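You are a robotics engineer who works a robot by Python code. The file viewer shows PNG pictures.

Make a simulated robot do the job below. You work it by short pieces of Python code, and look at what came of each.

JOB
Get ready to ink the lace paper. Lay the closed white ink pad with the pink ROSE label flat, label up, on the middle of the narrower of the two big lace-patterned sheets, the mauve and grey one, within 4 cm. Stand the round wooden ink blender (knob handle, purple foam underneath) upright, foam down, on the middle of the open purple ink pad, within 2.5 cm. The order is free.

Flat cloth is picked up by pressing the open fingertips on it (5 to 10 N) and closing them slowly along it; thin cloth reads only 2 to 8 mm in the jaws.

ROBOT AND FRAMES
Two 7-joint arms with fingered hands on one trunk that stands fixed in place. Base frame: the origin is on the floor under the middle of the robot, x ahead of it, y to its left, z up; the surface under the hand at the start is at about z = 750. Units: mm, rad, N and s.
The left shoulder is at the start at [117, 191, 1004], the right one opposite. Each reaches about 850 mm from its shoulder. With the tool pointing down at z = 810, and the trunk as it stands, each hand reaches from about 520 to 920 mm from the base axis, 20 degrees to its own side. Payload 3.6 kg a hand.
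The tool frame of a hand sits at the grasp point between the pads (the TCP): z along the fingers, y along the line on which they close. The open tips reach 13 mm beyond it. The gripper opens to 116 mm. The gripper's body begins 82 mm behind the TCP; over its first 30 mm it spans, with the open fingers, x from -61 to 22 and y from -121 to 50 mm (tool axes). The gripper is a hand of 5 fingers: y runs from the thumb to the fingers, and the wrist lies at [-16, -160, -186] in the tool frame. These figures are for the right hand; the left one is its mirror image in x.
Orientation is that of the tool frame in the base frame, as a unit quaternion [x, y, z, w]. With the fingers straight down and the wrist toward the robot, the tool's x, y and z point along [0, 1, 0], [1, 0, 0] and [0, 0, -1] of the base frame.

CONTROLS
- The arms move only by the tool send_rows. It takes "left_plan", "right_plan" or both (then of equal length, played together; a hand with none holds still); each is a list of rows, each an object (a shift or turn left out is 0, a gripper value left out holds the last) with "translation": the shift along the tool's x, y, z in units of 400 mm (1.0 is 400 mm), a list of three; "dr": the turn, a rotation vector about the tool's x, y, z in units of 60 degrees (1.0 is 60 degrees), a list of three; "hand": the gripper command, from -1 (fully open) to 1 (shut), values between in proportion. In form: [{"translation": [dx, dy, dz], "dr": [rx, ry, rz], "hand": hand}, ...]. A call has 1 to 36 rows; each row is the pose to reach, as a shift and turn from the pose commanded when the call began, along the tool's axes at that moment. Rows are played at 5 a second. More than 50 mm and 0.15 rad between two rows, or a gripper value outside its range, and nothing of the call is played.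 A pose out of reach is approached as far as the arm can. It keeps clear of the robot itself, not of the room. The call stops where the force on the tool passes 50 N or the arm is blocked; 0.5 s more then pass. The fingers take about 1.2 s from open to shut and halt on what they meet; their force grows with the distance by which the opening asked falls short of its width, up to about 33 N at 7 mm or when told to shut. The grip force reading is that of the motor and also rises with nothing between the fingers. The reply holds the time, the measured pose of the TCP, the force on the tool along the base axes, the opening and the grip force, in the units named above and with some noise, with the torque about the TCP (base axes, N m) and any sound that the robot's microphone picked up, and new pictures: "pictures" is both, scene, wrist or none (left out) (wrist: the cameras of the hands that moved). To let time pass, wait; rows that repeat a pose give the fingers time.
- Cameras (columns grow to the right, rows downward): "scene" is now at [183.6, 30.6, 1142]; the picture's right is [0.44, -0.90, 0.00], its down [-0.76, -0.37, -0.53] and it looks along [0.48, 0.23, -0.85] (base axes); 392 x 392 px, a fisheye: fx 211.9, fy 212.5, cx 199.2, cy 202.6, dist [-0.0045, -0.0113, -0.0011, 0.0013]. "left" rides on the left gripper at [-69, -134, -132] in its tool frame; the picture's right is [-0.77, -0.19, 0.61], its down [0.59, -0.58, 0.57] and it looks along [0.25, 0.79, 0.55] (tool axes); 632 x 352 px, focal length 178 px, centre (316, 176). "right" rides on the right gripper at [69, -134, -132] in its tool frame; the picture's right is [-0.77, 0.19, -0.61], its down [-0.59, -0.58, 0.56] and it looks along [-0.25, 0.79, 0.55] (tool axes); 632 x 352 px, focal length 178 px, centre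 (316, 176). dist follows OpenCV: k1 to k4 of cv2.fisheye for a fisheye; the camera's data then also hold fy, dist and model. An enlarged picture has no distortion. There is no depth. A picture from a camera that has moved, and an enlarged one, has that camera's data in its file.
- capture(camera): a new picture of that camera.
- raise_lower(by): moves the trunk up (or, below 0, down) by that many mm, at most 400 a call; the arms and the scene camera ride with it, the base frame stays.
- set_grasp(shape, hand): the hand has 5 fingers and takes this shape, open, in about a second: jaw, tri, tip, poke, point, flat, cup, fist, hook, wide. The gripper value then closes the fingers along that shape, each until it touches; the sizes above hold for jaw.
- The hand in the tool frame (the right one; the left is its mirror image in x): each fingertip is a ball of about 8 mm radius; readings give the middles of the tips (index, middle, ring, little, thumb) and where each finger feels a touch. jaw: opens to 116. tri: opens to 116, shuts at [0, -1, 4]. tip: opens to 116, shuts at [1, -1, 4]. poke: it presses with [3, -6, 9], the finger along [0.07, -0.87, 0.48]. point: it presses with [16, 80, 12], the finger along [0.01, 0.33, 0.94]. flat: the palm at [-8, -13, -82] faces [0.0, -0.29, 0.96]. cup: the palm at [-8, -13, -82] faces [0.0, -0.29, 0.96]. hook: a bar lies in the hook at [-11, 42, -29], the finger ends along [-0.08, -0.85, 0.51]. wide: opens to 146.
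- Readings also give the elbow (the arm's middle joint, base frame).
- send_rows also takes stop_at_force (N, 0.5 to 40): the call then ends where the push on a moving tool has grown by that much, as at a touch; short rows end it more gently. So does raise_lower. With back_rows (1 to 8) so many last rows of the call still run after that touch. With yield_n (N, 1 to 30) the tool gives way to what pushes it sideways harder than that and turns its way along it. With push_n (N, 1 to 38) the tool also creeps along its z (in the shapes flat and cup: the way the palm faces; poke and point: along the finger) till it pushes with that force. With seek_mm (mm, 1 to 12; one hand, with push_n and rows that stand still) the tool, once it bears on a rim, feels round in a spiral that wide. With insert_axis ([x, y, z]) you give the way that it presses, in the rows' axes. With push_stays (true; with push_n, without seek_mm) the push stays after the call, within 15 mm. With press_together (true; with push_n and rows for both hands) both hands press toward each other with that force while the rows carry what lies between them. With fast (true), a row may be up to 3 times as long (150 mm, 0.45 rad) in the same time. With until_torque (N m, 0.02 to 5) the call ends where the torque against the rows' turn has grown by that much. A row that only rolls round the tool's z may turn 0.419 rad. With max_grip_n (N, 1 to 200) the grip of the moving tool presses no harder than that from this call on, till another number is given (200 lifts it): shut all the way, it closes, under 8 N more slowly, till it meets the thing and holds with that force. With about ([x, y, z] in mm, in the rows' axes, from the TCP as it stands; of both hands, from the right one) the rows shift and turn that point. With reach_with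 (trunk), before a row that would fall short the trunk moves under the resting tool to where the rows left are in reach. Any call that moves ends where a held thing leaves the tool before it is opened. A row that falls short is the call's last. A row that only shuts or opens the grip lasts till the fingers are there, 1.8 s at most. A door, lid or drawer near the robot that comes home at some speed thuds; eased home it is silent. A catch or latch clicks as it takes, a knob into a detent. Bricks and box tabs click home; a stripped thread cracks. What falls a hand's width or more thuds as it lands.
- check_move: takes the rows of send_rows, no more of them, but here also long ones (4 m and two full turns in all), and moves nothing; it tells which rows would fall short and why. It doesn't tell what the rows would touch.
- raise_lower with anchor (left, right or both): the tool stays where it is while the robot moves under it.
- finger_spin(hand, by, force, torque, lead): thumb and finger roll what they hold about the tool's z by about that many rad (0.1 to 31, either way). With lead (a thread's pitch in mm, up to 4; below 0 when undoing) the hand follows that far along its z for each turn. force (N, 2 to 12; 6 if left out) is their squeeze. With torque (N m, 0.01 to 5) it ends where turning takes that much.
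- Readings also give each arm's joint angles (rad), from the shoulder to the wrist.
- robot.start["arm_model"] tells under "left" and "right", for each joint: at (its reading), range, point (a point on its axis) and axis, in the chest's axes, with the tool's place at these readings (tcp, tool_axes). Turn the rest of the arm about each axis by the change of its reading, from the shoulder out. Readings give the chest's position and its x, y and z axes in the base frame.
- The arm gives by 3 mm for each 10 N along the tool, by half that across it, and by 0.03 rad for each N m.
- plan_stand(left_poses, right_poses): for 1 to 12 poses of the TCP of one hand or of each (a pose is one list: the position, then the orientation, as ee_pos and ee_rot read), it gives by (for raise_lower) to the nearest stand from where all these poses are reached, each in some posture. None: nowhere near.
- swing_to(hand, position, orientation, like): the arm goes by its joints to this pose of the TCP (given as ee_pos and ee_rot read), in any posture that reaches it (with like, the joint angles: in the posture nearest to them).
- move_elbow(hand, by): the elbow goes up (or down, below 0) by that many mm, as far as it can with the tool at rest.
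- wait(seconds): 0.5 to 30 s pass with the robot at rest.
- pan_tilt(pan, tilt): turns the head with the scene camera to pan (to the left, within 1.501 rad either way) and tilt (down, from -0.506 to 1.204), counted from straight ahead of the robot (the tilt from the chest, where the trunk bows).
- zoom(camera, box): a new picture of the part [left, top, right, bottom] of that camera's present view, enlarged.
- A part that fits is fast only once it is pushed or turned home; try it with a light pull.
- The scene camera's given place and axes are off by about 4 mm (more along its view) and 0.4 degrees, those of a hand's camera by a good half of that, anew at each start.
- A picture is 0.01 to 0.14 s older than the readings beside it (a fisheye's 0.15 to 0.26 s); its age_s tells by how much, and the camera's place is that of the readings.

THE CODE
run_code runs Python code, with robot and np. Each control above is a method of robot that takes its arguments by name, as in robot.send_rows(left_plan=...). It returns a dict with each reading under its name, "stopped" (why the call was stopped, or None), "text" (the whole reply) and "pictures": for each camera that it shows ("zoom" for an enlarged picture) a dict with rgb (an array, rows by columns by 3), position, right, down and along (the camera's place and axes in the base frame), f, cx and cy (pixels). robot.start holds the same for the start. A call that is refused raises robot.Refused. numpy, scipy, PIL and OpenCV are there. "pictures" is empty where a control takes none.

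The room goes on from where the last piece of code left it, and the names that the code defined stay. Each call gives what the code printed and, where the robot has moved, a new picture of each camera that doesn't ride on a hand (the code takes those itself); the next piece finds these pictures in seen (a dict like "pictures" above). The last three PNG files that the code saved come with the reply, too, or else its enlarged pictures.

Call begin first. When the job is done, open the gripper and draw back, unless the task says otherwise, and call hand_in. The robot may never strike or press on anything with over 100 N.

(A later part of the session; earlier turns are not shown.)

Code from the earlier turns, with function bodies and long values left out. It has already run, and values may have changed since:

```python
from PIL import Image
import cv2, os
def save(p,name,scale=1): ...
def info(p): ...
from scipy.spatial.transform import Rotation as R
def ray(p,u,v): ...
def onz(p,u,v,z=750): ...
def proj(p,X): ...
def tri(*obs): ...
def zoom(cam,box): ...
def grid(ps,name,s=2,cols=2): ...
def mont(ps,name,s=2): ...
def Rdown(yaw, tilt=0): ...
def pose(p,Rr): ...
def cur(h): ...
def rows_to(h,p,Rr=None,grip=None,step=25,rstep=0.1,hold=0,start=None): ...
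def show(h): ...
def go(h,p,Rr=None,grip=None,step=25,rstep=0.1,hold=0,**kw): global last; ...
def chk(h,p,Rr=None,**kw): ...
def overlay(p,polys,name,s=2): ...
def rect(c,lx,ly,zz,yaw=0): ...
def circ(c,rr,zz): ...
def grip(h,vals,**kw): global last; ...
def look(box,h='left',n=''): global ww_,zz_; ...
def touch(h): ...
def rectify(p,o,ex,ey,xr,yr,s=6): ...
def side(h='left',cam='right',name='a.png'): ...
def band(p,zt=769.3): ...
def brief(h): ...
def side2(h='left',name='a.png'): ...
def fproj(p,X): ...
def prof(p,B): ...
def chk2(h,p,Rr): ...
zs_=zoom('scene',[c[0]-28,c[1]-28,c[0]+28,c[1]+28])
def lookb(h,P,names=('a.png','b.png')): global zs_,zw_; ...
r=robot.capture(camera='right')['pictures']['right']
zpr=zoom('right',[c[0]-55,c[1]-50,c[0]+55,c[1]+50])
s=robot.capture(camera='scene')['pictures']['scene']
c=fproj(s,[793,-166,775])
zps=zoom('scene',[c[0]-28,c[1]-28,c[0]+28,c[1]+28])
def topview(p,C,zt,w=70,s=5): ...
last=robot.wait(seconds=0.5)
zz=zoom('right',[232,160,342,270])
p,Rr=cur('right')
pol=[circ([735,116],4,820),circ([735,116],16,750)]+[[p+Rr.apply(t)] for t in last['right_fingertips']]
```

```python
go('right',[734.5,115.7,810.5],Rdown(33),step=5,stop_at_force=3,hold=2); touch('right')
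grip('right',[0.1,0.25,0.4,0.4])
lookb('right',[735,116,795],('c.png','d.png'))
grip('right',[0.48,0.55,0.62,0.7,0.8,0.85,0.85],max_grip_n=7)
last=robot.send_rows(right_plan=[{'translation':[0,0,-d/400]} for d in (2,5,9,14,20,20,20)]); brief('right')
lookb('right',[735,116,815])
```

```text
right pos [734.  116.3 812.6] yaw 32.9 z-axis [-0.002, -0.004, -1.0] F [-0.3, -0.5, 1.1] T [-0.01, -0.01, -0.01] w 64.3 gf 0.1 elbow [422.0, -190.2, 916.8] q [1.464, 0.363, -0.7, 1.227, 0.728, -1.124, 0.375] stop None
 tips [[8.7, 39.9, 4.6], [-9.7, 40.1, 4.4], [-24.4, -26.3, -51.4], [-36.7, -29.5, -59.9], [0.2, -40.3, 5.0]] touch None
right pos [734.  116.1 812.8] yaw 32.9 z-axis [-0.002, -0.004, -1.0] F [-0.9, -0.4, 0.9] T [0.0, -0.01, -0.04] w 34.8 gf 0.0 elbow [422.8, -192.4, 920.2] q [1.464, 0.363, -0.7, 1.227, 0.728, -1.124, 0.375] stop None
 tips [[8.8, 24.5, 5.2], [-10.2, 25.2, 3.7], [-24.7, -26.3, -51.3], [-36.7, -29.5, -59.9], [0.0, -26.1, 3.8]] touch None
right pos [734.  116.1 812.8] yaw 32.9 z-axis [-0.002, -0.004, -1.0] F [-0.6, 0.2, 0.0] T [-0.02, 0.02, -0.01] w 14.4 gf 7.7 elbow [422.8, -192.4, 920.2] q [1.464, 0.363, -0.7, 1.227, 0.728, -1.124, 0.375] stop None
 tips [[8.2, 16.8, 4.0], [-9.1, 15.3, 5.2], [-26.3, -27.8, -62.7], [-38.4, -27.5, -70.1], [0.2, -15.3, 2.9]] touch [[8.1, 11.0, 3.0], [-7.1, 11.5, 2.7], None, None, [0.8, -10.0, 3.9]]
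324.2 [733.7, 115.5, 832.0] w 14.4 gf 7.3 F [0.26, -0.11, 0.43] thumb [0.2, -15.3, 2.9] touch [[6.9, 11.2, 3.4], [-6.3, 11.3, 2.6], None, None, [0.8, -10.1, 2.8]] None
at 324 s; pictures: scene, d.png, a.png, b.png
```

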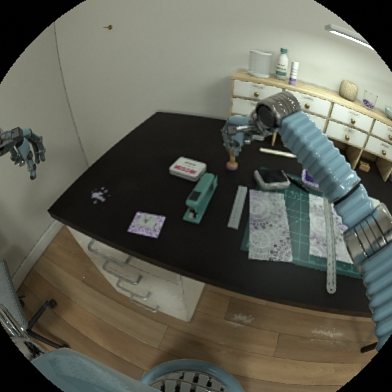

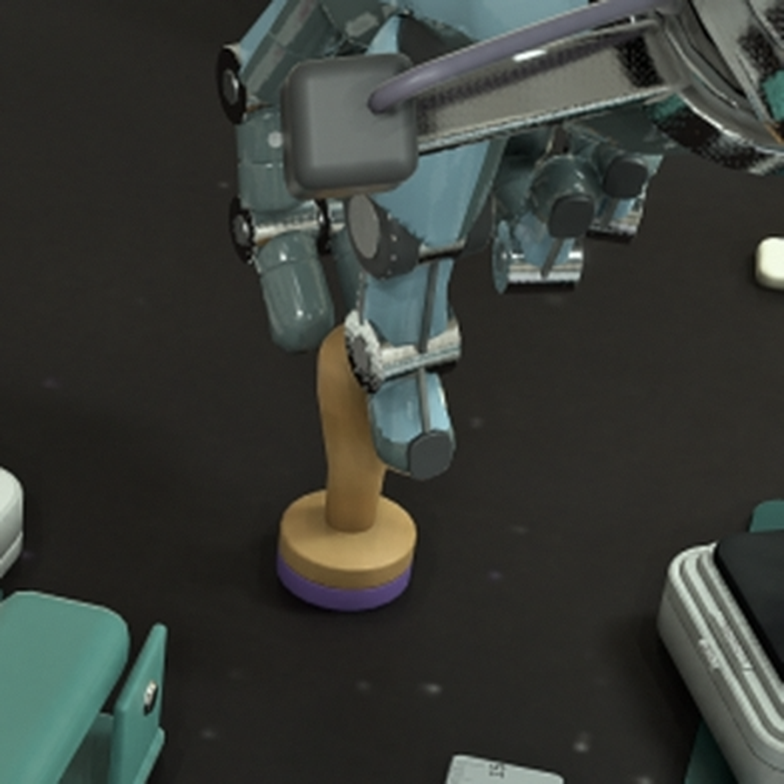

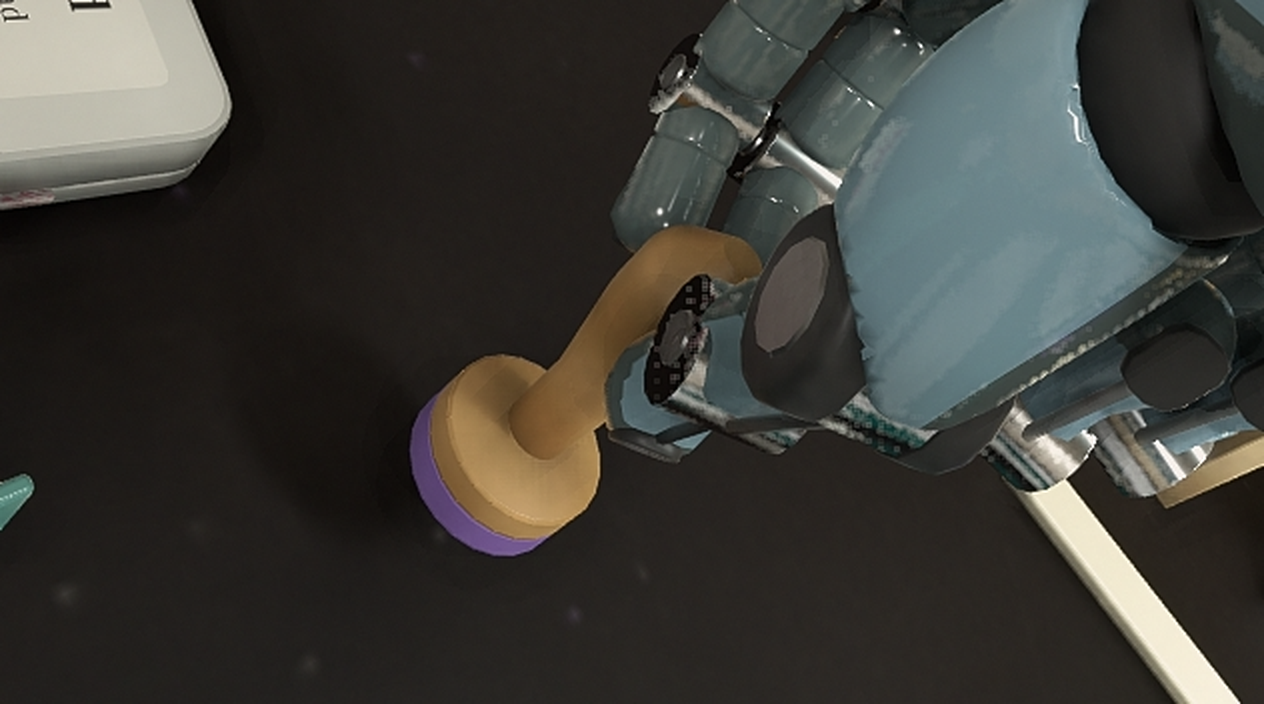

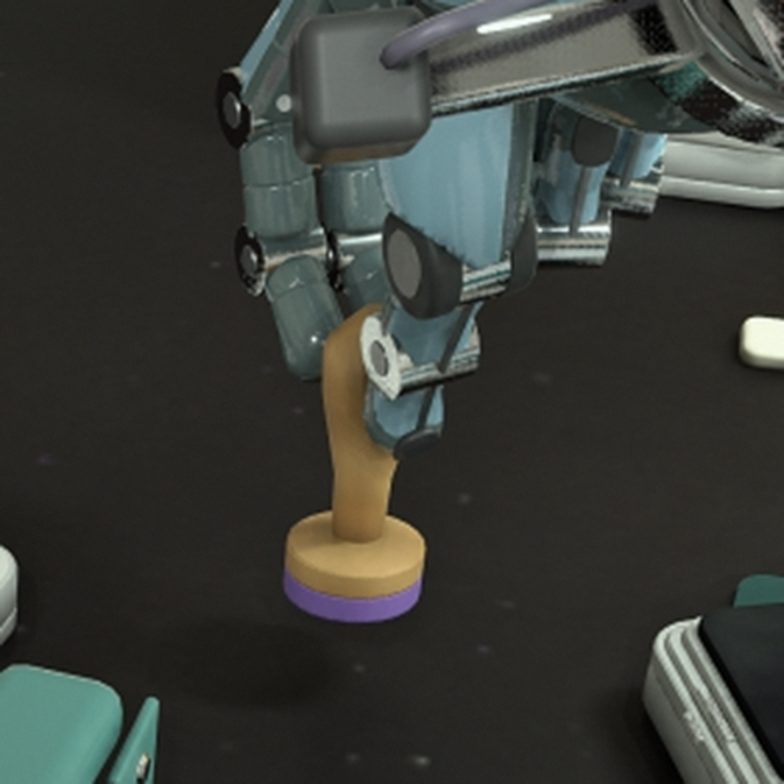

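```python
go('right',[734,115,880],Rdown(33),step=8); brief('right')
go('right',[788,-163,880],Rdown(5),step=10,rstep=0.05,hold=1); brief('right'); print(last['chest position'])
go('right',[788,-163,846],Rdown(5),step=6,hold=2); brief('right')
last=robot.wait(seconds=0.5); show('right')
lookb('right',[788,-163,800])
p,Rr=cur('right')
overlay(zw_,[circ(p,16,p[2]-62),circ(p,16,772),circ([788,-163],2,772)],'a.png')
```

```text
right pos [734.2 115.5 881.1] yaw 32.8 z-axis [0.003, 0.001, -1.0] F [0.4, 0.0, -0.5] T [0.0, -0.01, 0.0] w 13.6 gf 6.7 elbow [433.0, -189.1, 954.8] q [1.569, 0.384, -0.646, 1.23, 0.789, -1.23, 0.365] stop None
326.0 [734.2, 115.5, 881.1] w 13.6 gf 6.7 F [0.4, 0.0, -0.5] thumb [-0.2, -16.1, 4.3] touch [[6.3, 11.2, 2.7], [-6.7, 10.2, 3.1], None, None, [-0.1, -10.1, 2.9]] None
right pos [ 788.  -162.   879.1] yaw 5.1 z-axis [-0.0, 0.003, -1.0] F [0.0, -0.3, -0.5] T [-0.01, -0.02, -0.02] w 13.3 gf 7.1 elbow [399.0, -321.0, 942.3] q [1.372, 0.773, -0.487, 1.328, 0.73, -1.295, 0.475] stop None
332.2 [788.0, -162.0, 879.1] w 13.3 gf 7.1 F [0.0, -0.3, -0.5] thumb [0.4, -16.9, 3.7] touch [[5.6, 11.1, 2.6], [-6.4, 9.5, 2.5], None, None, [0.5, -10.4, 4.6]] None
[82.1, -0.1, 1009.3]
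right pos [ 788.8 -162.9  846.1] yaw 5.3 z-axis [0.003, 0.003, -1.0] F [0.3, -0.1, -0.2] T [-0.02, 0.01, 0.04] w 13.4 gf 7.5 elbow [392.5, -323.2, 926.9] q [1.314, 0.761, -0.496, 1.333, 0.7, -1.239, 0.483] stop None
333.9 [788.8, -162.9, 846.1] w 13.4 gf 7.5 F [0.12, 0.28, -0.2] thumb [0.4, -16.9, 3.7] touch [[5.6, 11.0, 2.6], [-7.1, 9.9, 3.0], None, None, [0.7, -10.4, 2.4]] None
right pos [ 788.8 -162.9  846.2] yaw 5.3 z-axis [0.003, 0.003, -1.0] F [0.1, -0.1, 0.5] T [-0.01, 0.0, 0.0] w 13.4 gf 7.2 elbow [394.6, -322.1, 928.5] q [1.314, 0.761, -0.496, 1.333, 0.702, -1.241, 0.483] stop None
at 334 s; pictures: scene, b.png, a.png
```

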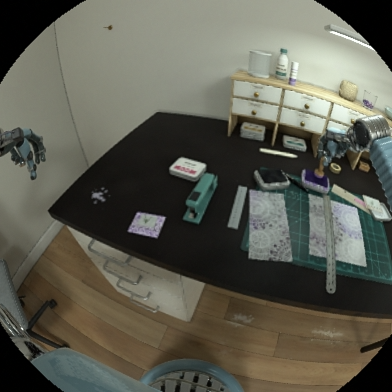

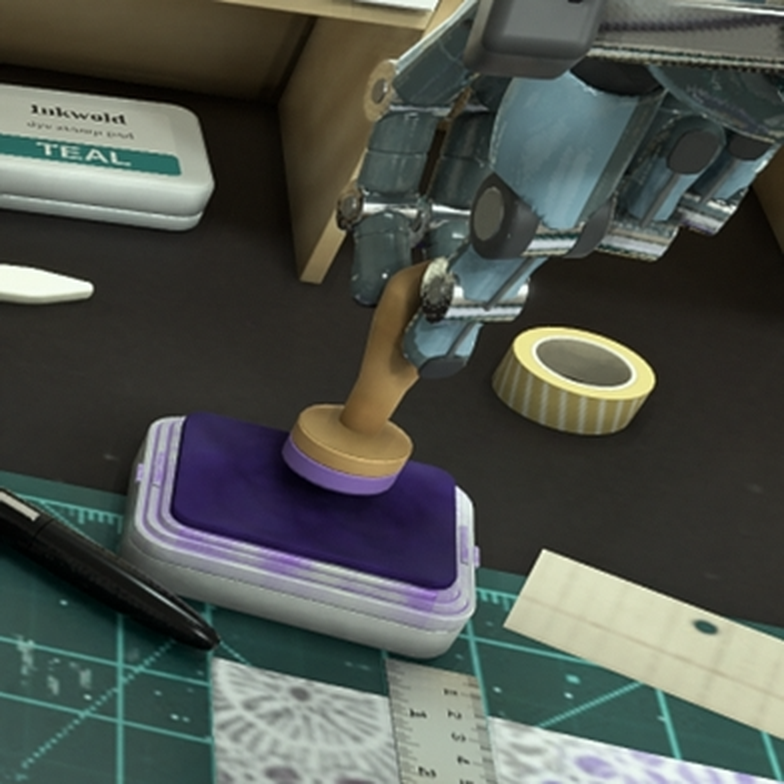

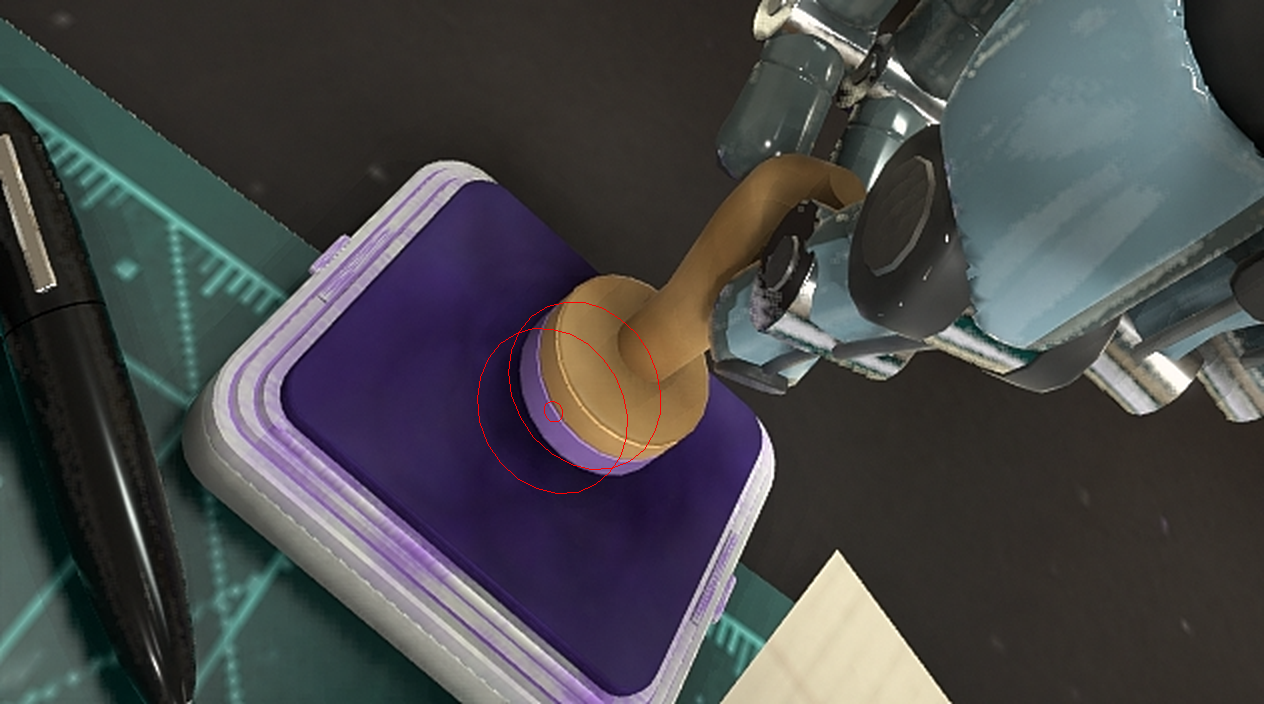

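```python
go('right',[788,-161,838],Rdown(5),step=3,hold=1); brief('right')
go('right',[788,-161,824],Rdown(5),step=0.7,stop_at_force=1.5); brief('right')
last=robot.wait(seconds=0.5); brief('right')
lookb('right',[788,-163,800])
```

```text
right pos [ 787.6 -162.5  838.3] yaw 5.3 z-axis [0.003, 0.003, -1.0] F [-1.6, 0.5, 1.1] T [0.01, 0.01, 0.01] w 13.4 gf 6.8 elbow [390.2, -321.9, 921.2] q [1.3, 0.754, -0.499, 1.339, 0.688, -1.229, 0.492] stop None
335.3 [787.6, -162.5, 838.3] w 13.4 gf 6.8 F [-1.6, 0.5, 1.1] thumb [0.2, -15.9, 3.3] touch [[6.0, 11.0, 3.1], [-6.3, 10.1, 3.2], None, None, [0.3, -10.2, 3.1]] None
right pos [ 789.5 -162.4  829. ] yaw 4.9 z-axis [-0.004, -0.002, -1.0] F [-0.1, -0.2, 1.0] T [-0.02, -0.01, 0.02] w 10.2 gf 7.2 elbow [391.4, -323.8, 919.5] q [1.297, 0.761, -0.529, 1.333, 0.693, -1.21, 0.511] stop stopped in row 16 (right hand): the force on the tool changed by as much as was asked; the commanded pose now lies on the row's line, as far along as the tool got
338.9 [789.5, -162.4, 829.0] w 10.2 gf 7.2 F [-0.1, -0.2, 1.0] thumb [-0.1, -13.8, 2.8] touch [[4.6, 8.2, 2.7], [-5.7, 7.2, 3.1], None, None, [-1.1, -10.2, 2.3]] stopped in row 16 (right hand): the force on the tool changed by as much as was asked; the commanded pose now lies on the row's line, as far along as the tool got
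339.5 [789.1, -162.1, 828.1] w 10.2 gf 7.3 F [-0.06, 0.15, 1.21] thumb [-0.1, -13.8, 2.8] touch [[4.8, 8.0, 2.9], [-6.1, 6.7, 3.5], None, None, [-1.3, -9.7, 2.2]] None
at 339 s; pictures: scene, a.png, b.png
```

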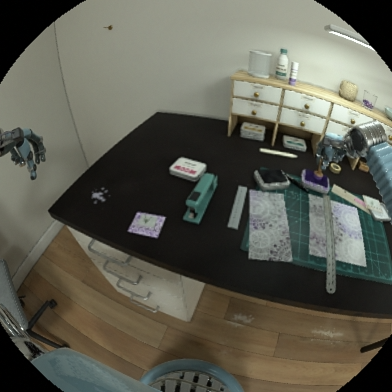

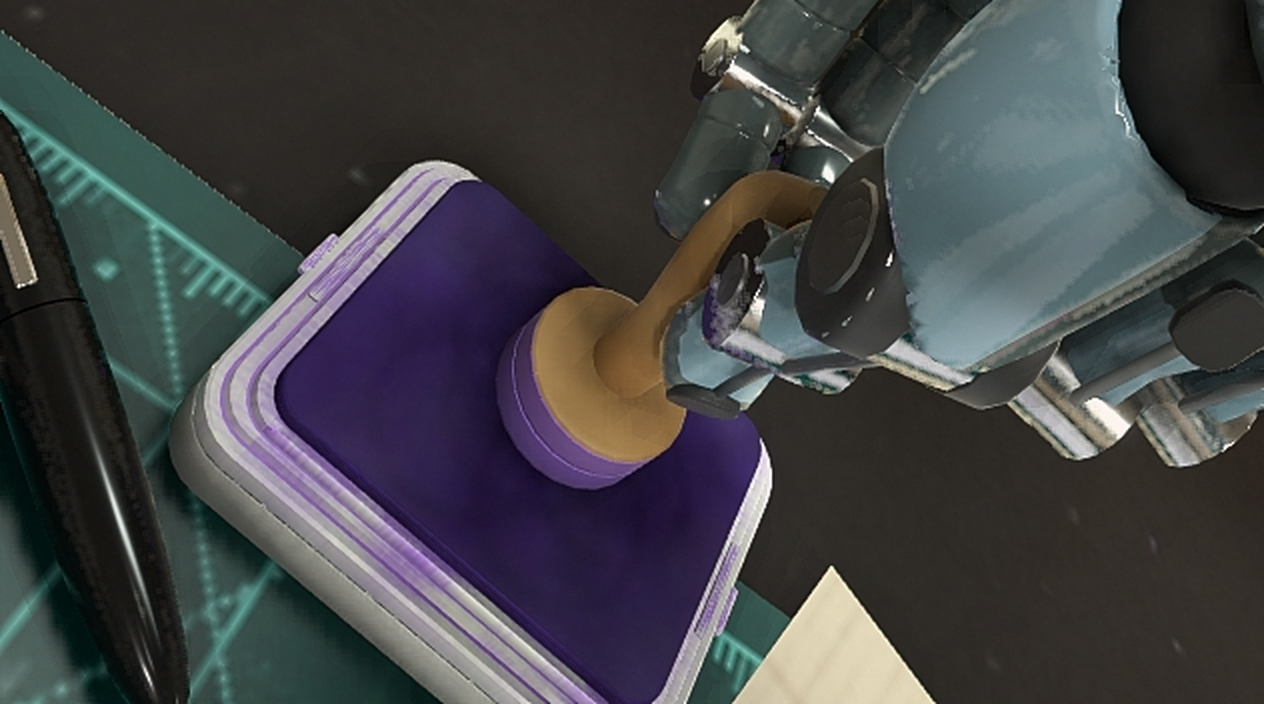

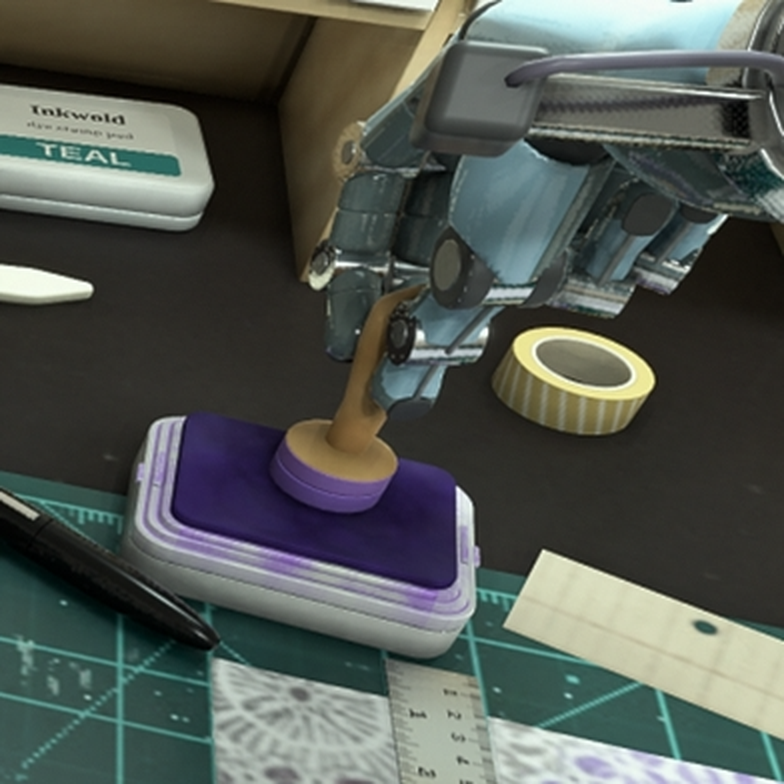

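```python
grip('right',[0.8,0.74,0.68,0.62,0.55,0.45,0.3,0.1,0.0,0.0])
lookb('right',[788,-163,800])
```

```text
right pos [ 789.2 -162.5  827.7] yaw 4.8 z-axis [-0.004, -0.002, -1.0] F [0.4, 0.1, 0.0] T [0.0, 0.0, -0.03] w 57.9 gf 0.1 elbow [389.7, -323.6, 922.0] q [1.295, 0.763, -0.529, 1.333, 0.693, -1.208, 0.51] stop None
 tips [[8.7, 36.7, 5.1], [-10.0, 36.8, 4.9], [-24.7, -26.9, -50.8], [-36.9, -28.2, -59.7], [-0.5, -37.3, 4.7]] touch None
at 343 s; pictures: scene, a.png, b.png
```

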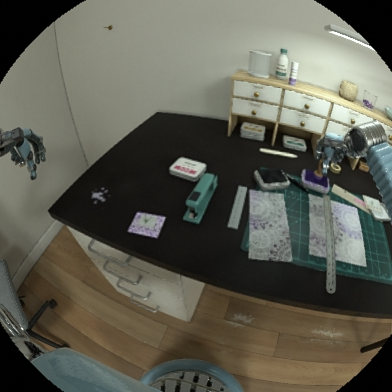

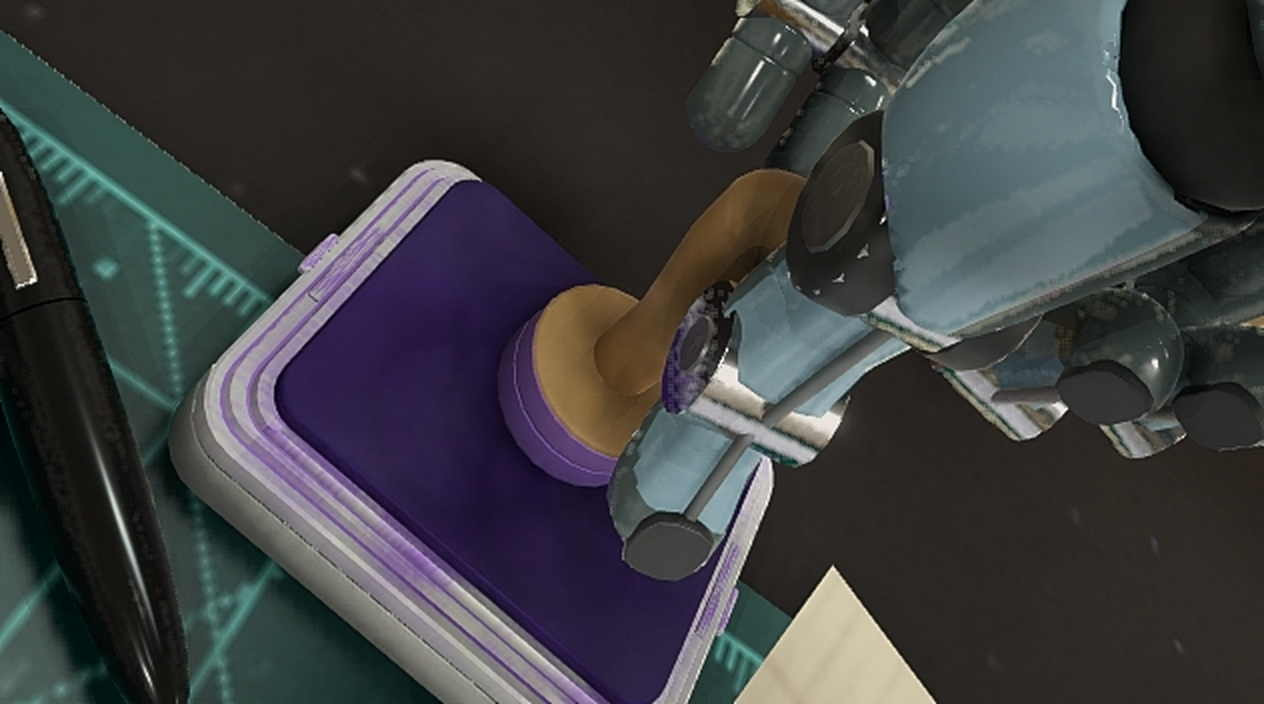

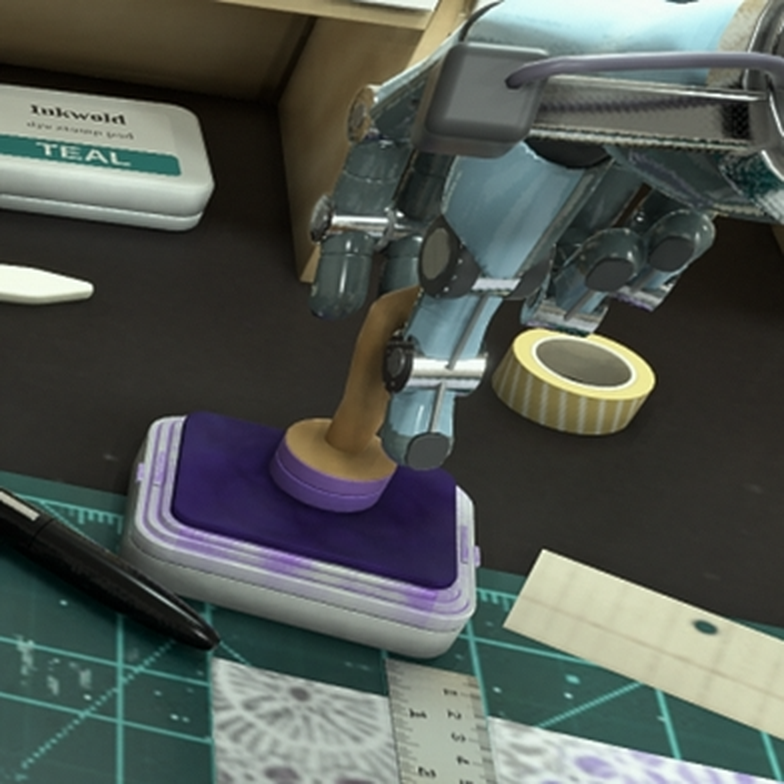

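```python
p,Rr=cur('right')
go('right',p+[0,0,85],Rr,step=7,hold=1)
go('right',[770,-200,915],Rdown(5),step=8,hold=2)
lookb('right',[788,-163,800])
Image.fromarray(np.hstack([topview(zw_,[788,-163],774),topview(zs_,[788,-163],774)])).save('c.png')
zfin_r,zfin_s=zw_,zs_
go('right',[600,-340,930],Rdown(-5),step=12,rstep=0.05)
go('right',[420,-540,920],Rdown(-40),step=14,rstep=0.05,hold=1); print(last['chest position'])
```

```text
right pos [ 788.7 -160.6  913.8] yaw 4.9 z-axis [-0.003, -0.0, -1.0] F [-0.3, 0.8, -0.9] T [-0.01, 0.0, -0.01] w 57.9 gf 0.0 elbow [404.6, -313.9, 968.0] q [1.452, 0.782, -0.49, 1.299, 0.761, -1.349, 0.464] stop None
right pos [ 768.4 -201.3  914.1] yaw 4.9 z-axis [-0.003, -0.0, -1.0] F [0.3, 0.4, -0.3] T [-0.02, 0.02, 0.06] w 57.9 gf 0.2 elbow [390.0, -348.9, 963.1] q [1.37, 0.878, -0.431, 1.398, 0.815, -1.367, 0.438] stop None
right pos [ 599.5 -336.8  930.1] yaw -5.1 z-axis [0.001, -0.004, -1.0] F [-0.1, -0.4, 0.0] T [0.0, 0.04, -0.03] w 57.9 gf 0.0 elbow [234.4, -478.9, 965.4] q [0.75, 1.365, 0.066, 2.009, 1.061, -1.471, 0.668] stop None
right pos [ 423.3 -541.3  920.3] yaw -40.2 z-axis [0.0, 0.004, -1.0] F [0.8, -0.2, 0.6] T [-0.01, -0.02, 0.03] w 57.9 gf 0.1 elbow [80.5, -490.3, 909.8] q [-0.049, 1.185, 1.014, 2.15, 0.906, -1.744, 0.696] stop None
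[82.0, -0.6, 1009.3]
at 357 s; pictures: scene, a.png, b.png, c.png
```

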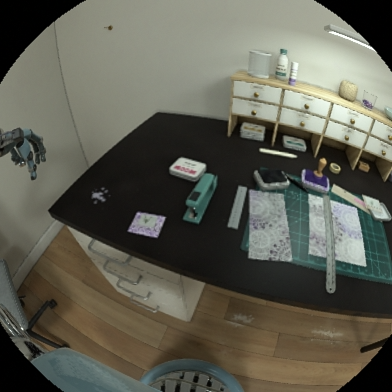

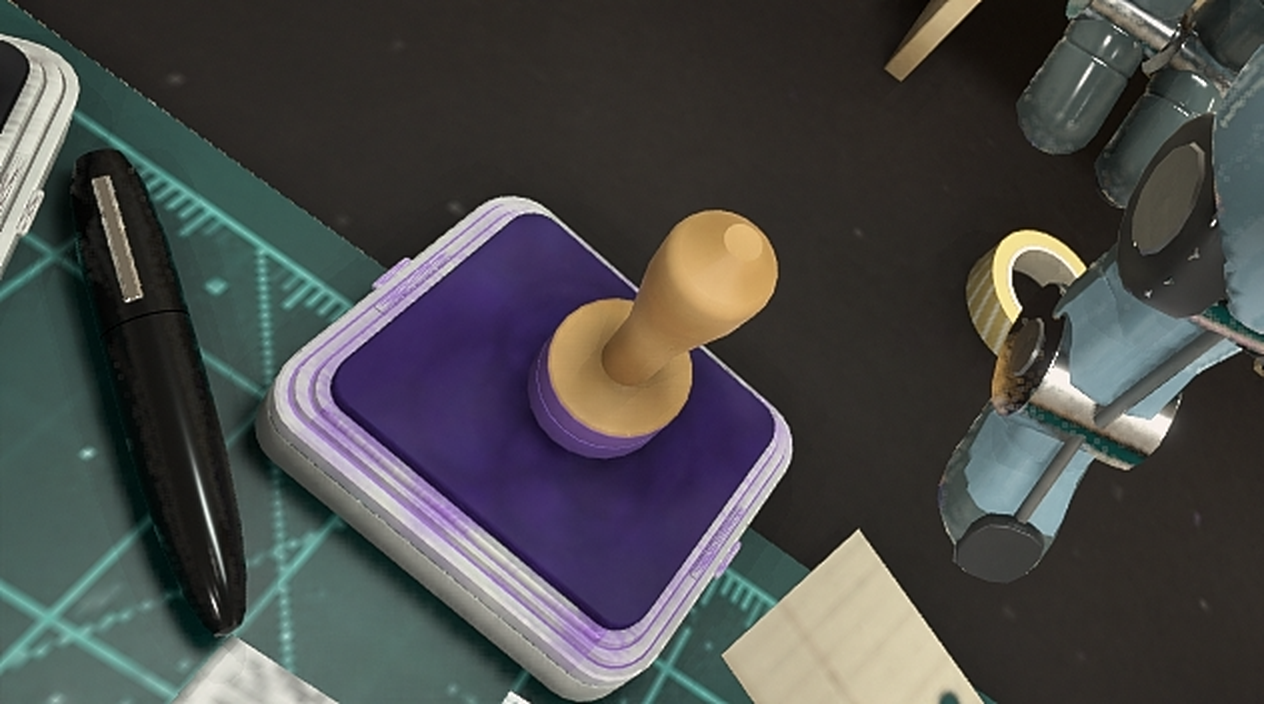

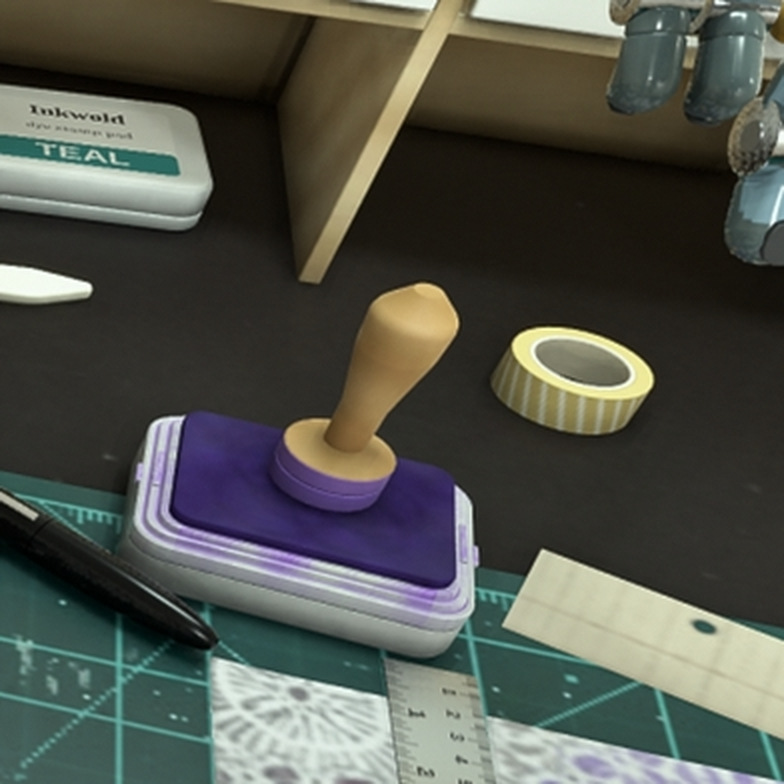

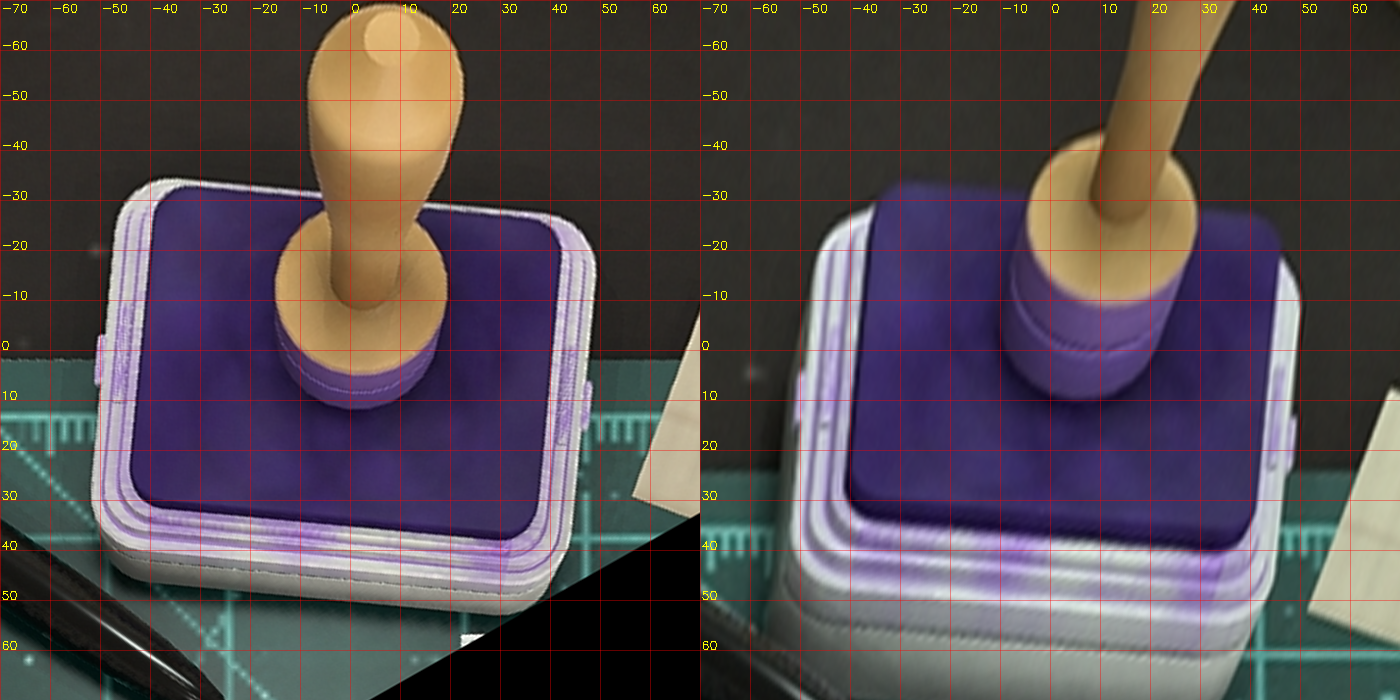

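```python
def Rroll(yaw,phi,p=0): return Rdown(yaw,-p)*R.from_euler('y',phi,degrees=True)
show('left')
for C,yaw in (([680,300,762],-50),([680,300,762],-35),([680,300,762],-65),([570,-28,765],-88),([570,-28,765],-70),([570,-28,765],-50)):
    Rr=Rroll(yaw,55)
    print(C,yaw,'wrist',np.array(C)+Rr.apply([16,-160,-186]),'cam',np.array(C)+Rr.apply([-72,-144,-139]), robot.plan_stand(left_poses=[pose(C,Rr)])['text'][:60])
    chk2('left',C,Rr)
```

```text
left pos [398.8 540.  920.4] yaw 39.9 z-axis [0.002, -0.001, -1.0] F [1.0, -0.1, 0.2] T [0.0, 0.03, -0.02] w 57.3 gf 0.0 elbow [54.7, 487.3, 911.1] q [-0.155, 1.159, 1.115, 2.206, 0.955, -1.733, 0.696] stop None
[680, 300, 762] -50 wrist [467.5 330.5 881.8] cam [468.6 310.6 782.7] by: 0.0
left [680, 300, 762] | every row is in reach
[680, 300, 762] -35 wrist [466.8 274.5 881.8] cam [473.  255.5 782.7] by: 0.0
left [680, 300, 762] | every row is in reach
[680, 300, 762] -65 wrist [482.6 384.5 881.8] cam [478.5 364.9 782.7] by: 0.0
left [680, 300, 762] | every row is in reach
[570, -28, 765] -88 wrist [421.3 126.9 884.8] cam [409.9 110.5 785.7] by: 0.0
left [570, -28, 765] | left hand would fall short: row 4, 5, 6, 7, 8, 9, 10, 11, 12, 13, 14, 15, 16, 17 (row 4: joint 4 at its end (1 is at the shoulder); short by 29.0 mm and 0.122 rad; another posture of the arm reaches the last pose; with reach_with the robot looks for a place from which the rows are in reach)
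[570, -28, 765] -70 wrist [380.7  73.4 884.8] cam [374.9  54.2 785.7] by: 0.0
left [570, -28, 765] | left hand would fall short: row 3, 4, 5, 6, 7, 8, 9, 10, 11, 12, 13, 14, 15 (row 3: joint 4 at its end (1 is at the shoulder); short by 8.0 mm and 0.017 rad; another posture of the arm reaches the last pose; with reach_with the robot looks for a place from which the rows are in reach)
[570, -28, 765] -50 wrist [357.5   2.5 884.8] cam [358.6 -17.4 785.7] by: 0.0
left [570, -28, 765] | left hand would fall short: row 3, 4, 5, 6, 7, 8, 9, 10, 11, 12, 13, 14 (row 3: joint 4 at its end (1 is at the shoulder); short by 19.0 mm and 0.052 rad; another posture of the arm reaches the last pose; with reach_with the robot looks for a place from which the rows are in reach)
at 357 s; pictures: scene
```

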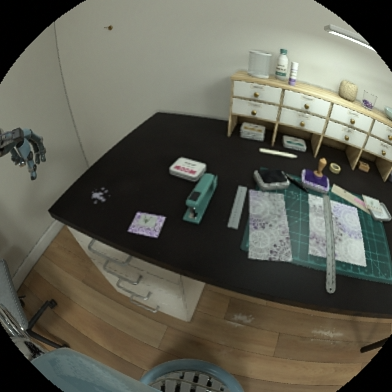

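```python
last=robot.set_grasp(shape='jaw',hand='left')
go('left',[580,450,920],Rdown(15),step=15,rstep=0.06)
go('left',[690,275,880],Rdown(-5),step=14,rstep=0.06,hold=2); print(last['chest position'])
l=robot.capture(camera='left')['pictures']['left']; c=proj(l,[686,243,768])
zl=zoom('left',[c[0]-45,c[1]-45,c[0]+45,c[1]+45])
s=robot.capture(camera='scene')['pictures']['scene']; c=fproj(s,[686,243,768]); z=zoom('scene',[c[0]-30,c[1]-30,c[0]+30,c[1]+30])
print(band(zl,768.5),band(z,768.5))
c,an,_,_=band(zl,768.5)
overlay(zl,[rect(c,76,98,768,an)],'a.png')
```

```text
left pos [579.  448.4 919.7] yaw 15.1 z-axis [-0.002, 0.004, -1.0] F [0.2, -0.4, 0.3] T [-0.01, -0.02, 0.03] w 115.9 gf 0.1 elbow [162.4, 500.9, 1001.7] q [0.316, 1.548, 0.337, 1.871, 1.143, -1.255, 0.651] stop None
left pos [691.3 275.3 882.4] yaw -4.8 z-axis [-0.001, -0.001, -1.0] F [0.5, 0.1, -0.2] T [-0.01, 0.0, -0.02] w 115.9 gf 0.0 elbow [302.5, 436.8, 954.2] q [1.058, 1.194, -0.351, 1.733, 0.997, -1.264, 0.524] stop None
[81.9, 0.4, 1009.6]
(array([692.3, 243. ]), -7.1, 16.7, 70.3) (array([686.8, 245.1]), -7.1, 17.1, 72.3)
at 366 s; pictures: scene, a.png
```

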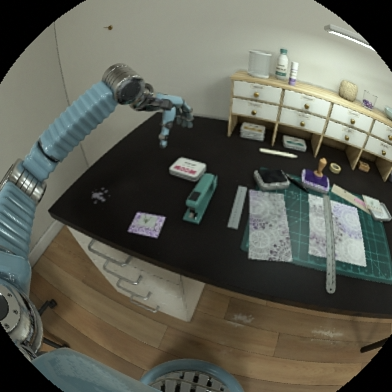

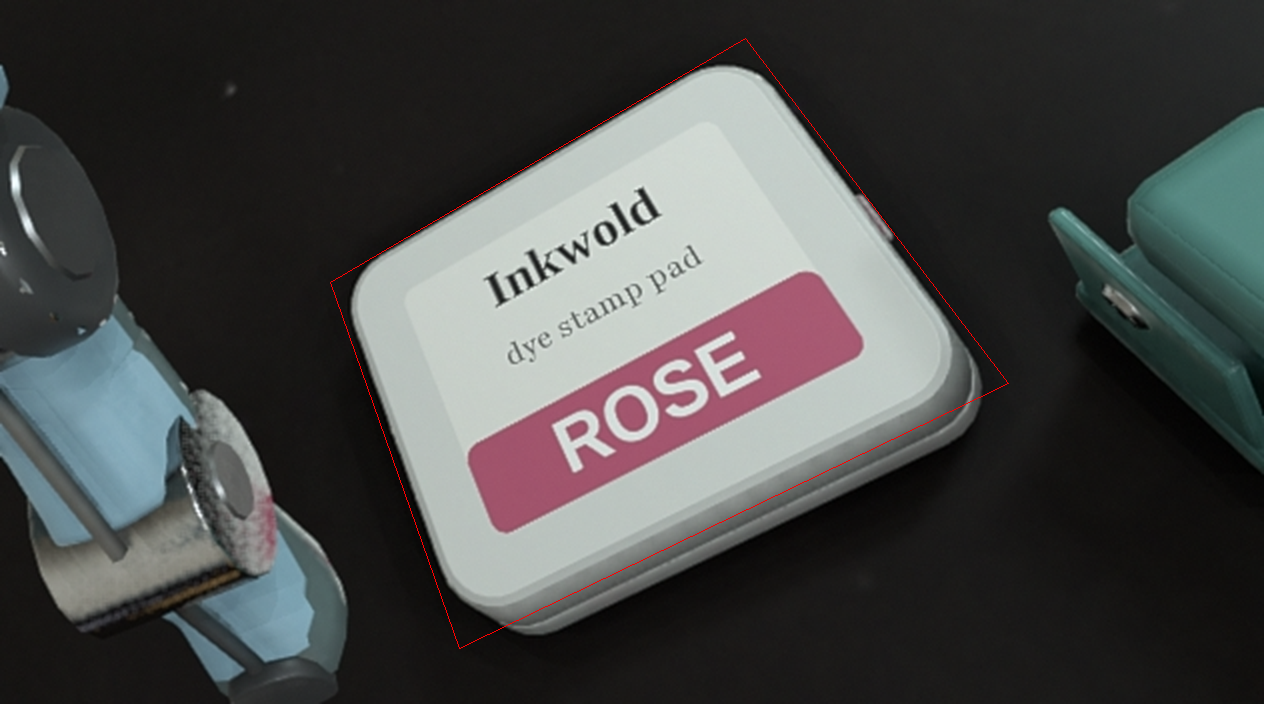

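```python
go('left',[688,244,800],Rdown(-7),grip=-0.75,step=12,hold=1)
go('left',[688,244,767],Rdown(-7),step=4,stop_at_force=4,hold=2); brief('left')
grip('left',[-0.6,-0.5,-0.4,-0.3,-0.2,-0.15,-0.15],max_grip_n=5)
p,Rr=cur('left')
go('left',[685,315,766.5],Rdown(-7),step=6,stop_at_force=8); brief('left')
go('left',[685,315,766.5],Rdown(-38),rstep=0.04,stop_at_force=8,hold=1); brief('left')
grip('left',[-0.3,-0.45,-0.6,-0.75,-0.75])
p,Rr=cur('left')
go('left',p+[0,0,110],Rr,step=10,hold=2)
l=robot.capture(camera='left')['pictures']['left']; c=proj(l,[685,315,768])
zl=zoom('left',[c[0]-45,c[1]-45,c[0]+45,c[1]+45])
s=robot.capture(camera='scene')['pictures']['scene']; c=fproj(s,[685,315,768]); z=zoom('scene',[c[0]-30,c[1]-30,c[0]+30,c[1]+30])
print(band(zl,768.5),band(z,768.5)); save(zl,'a.png',2)
```

```text
left pos [687.2 244.9 799. ] yaw -7.4 z-axis [0.006, 0.002, -1.0] F [-0.4, -0.3, -0.4] T [-0.01, 0.01, -0.01] w 101.1 gf 0.1 elbow [292.8, 429.2, 909.7] q [0.92, 1.105, -0.41, 1.791, 0.838, -1.138, 0.576] stop None
left pos [687.9 244.2 766.3] yaw -6.9 z-axis [-0.006, 0.0, -1.0] F [-0.2, -0.2, -0.1] T [0.02, 0.02, 0.02] w 101.1 gf 0.1 elbow [292.0, 428.3, 895.7] q [0.88, 1.066, -0.431, 1.761, 0.787, -1.089, 0.581] stop None
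369.9 [687.9, 244.2, 766.3] w 101.1 gf 0.1 F [-0.06, -0.22, 0.07] thumb [-0.1, -60.1, 3.6] touch None None
left pos [689.2 244.2 765.6] yaw -6.8 z-axis [-0.004, -0.001, -1.0] F [-0.6, -0.1, 0.9] T [0.03, 0.02, 0.03] w 75.7 gf 5.1 elbow [291.0, 427.2, 893.3] q [0.881, 1.068, -0.431, 1.761, 0.787, -1.091, 0.581] stop None
 tips [[-8.7, 47.8, 4.7], [10.4, 47.4, 4.1], [27.9, 47.5, -0.4], [44.1, 43.6, -17.2], [0.7, -45.1, 5.6]] touch [[-9.0, 41.0, 4.6], [9.8, 41.1, 3.5], [26.9, 39.6, -0.1], None, [-1.9, -34.3, -2.3]]
left pos [683.8 315.8 768.2] yaw -6.8 z-axis [-0.004, -0.001, -1.0] F [-1.2, 0.3, 0.1] T [-0.01, 0.04, 0.0] w 75.3 gf 5.1 elbow [260.5, 453.1, 918.1] q [0.794, 1.203, -0.372, 1.679, 0.967, -0.955, 0.426] stop None
376.1 [683.8, 315.8, 768.2] w 75.3 gf 5.1 F [-1.2, 0.3, 0.1] thumb [0.7, -45.1, 5.6] touch [[-9.1, 40.0, 5.5], [9.8, 40.2, 5.1], [27.7, 40.8, -0.3], None, [-1.2, -35.2, -0.4]] None
left pos [685.4 314.6 767.6] yaw -38.3 z-axis [0.003, -0.005, -1.0] F [-0.5, -0.1, 1.7] T [0.05, 0.07, 0.02] w 75.5 gf 4.4 elbow [281.9, 441.5, 912.2] q [0.88, 1.14, -0.319, 1.306, 1.635, -1.023, -0.618] stop None
379.4 [685.4, 314.6, 767.6] w 75.5 gf 4.4 F [-0.5, -0.1, 1.7] thumb [0.7, -45.1, 5.6] touch [[-8.9, 41.0, 4.8], [9.9, 39.5, 4.5], [27.8, 40.0, -1.3], None, [-1.0, -35.1, -0.6]] None
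left pos [685.5 314.1 765.1] yaw -38.3 z-axis [0.004, -0.005, -1.0] F [-0.2, 0.9, -0.5] T [0.0, -0.01, -0.01] w 100.5 gf 0.0 elbow [281.9, 441.5, 912.2] q [0.876, 1.14, -0.318, 1.307, 1.635, -1.019, -0.62] stop None
 tips [[-9.5, 59.0, 5.3], [9.7, 57.9, 4.7], [27.5, 59.1, -1.1], [43.9, 62.1, -17.3], [1.5, -59.0, 5.4]] touch None
left pos [685.8 313.2 874.9] yaw -38.3 z-axis [0.004, -0.005, -1.0] F [-0.1, -0.2, 0.5] T [0.0, -0.02, 0.01] w 101.8 gf 0.1 elbow [294.7, 444.4, 964.3] q [1.065, 1.244, -0.326, 1.323, 1.676, -1.178, -0.497] stop None
(array([687. , 310.8]), -37.5, 16.8, 70.3) (array([682.4, 314. ]), -37.5, 17.1, 72.0)
at 384 s; pictures: scene, a.png
```

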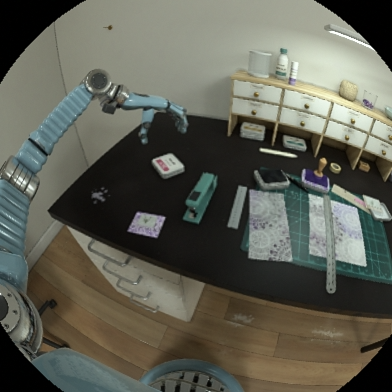

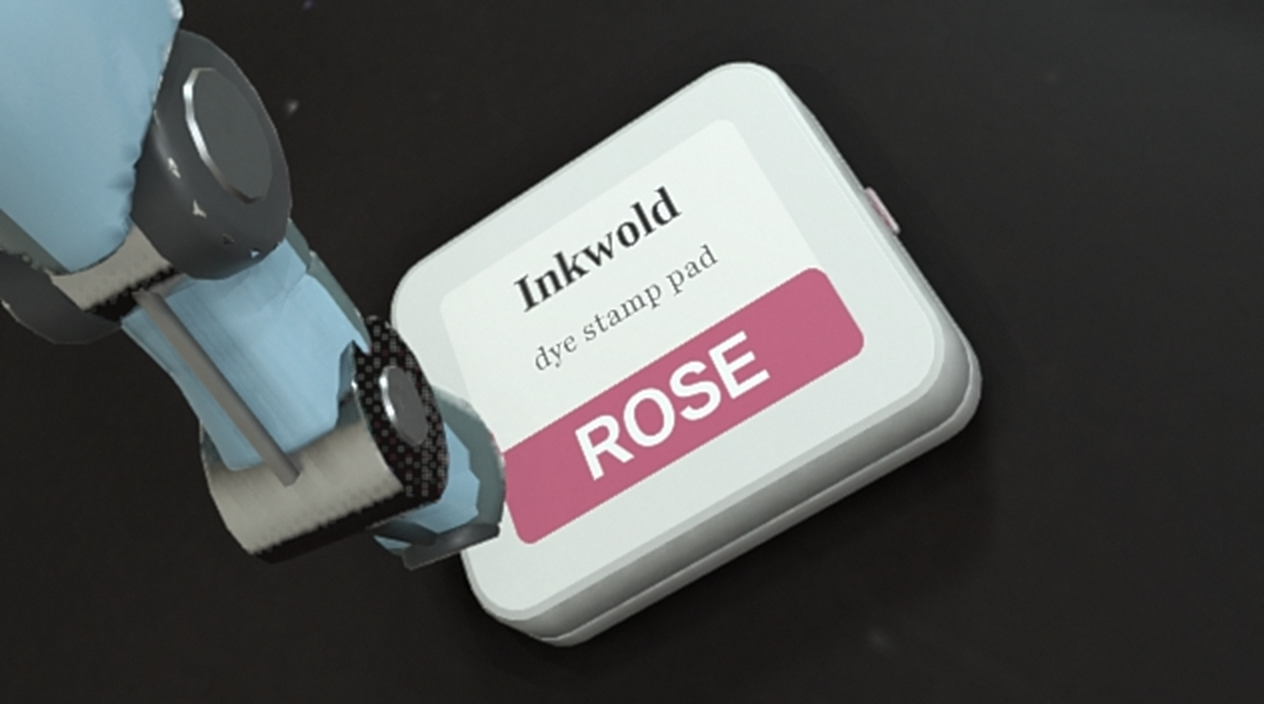

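```python
ims=[]
for v in (-0.9,-0.8,-0.72,-0.66,-0.6,-0.52,-0.44,-0.3):
    last=robot.send_rows(left_plan=[{'hand':v}]*2,max_grip_n=200)
    p,Rr=cur('left');M=Rr.as_matrix()
    s=robot.capture(camera='scene')['pictures']['scene']; c=fproj(s,p+Rr.apply([0,-50,-20]))
    zz=zoom('scene',[c[0]-22,c[1]-22,c[0]+22,c[1]+22])
    im=rectify(zz,p,M[:,1],M[:,2],(-85,-20),(-65,25),5); cv2.putText(im,'%.0f'%last['left_width'],(120,430),0,1,(255,255,255),2); ims.append(im)
    print(v,last['left_width'],last['left_fingertips'][4])
Image.fromarray(np.vstack([np.hstack(ims[:4]),np.hstack(ims[4:])])).save('a.png')
```

```text
-0.9 109.5 [0.4, -63.0, 4.4]
-0.8 103.7 [0.3, -59.7, 4.0]
-0.72 100.1 [0.3, -57.8, 3.6]
-0.66 96.6 [-0.6, -56.1, 6.2]
-0.6 91.8 [0.1, -54.5, 4.0]
-0.52 87.2 [-0.2, -51.9, 4.3]
-0.44 84.1 [0.5, -49.8, 4.7]
-0.3 73.1 [-0.4, -45.6, 5.1]
at 391 s; pictures: scene, a.png
```

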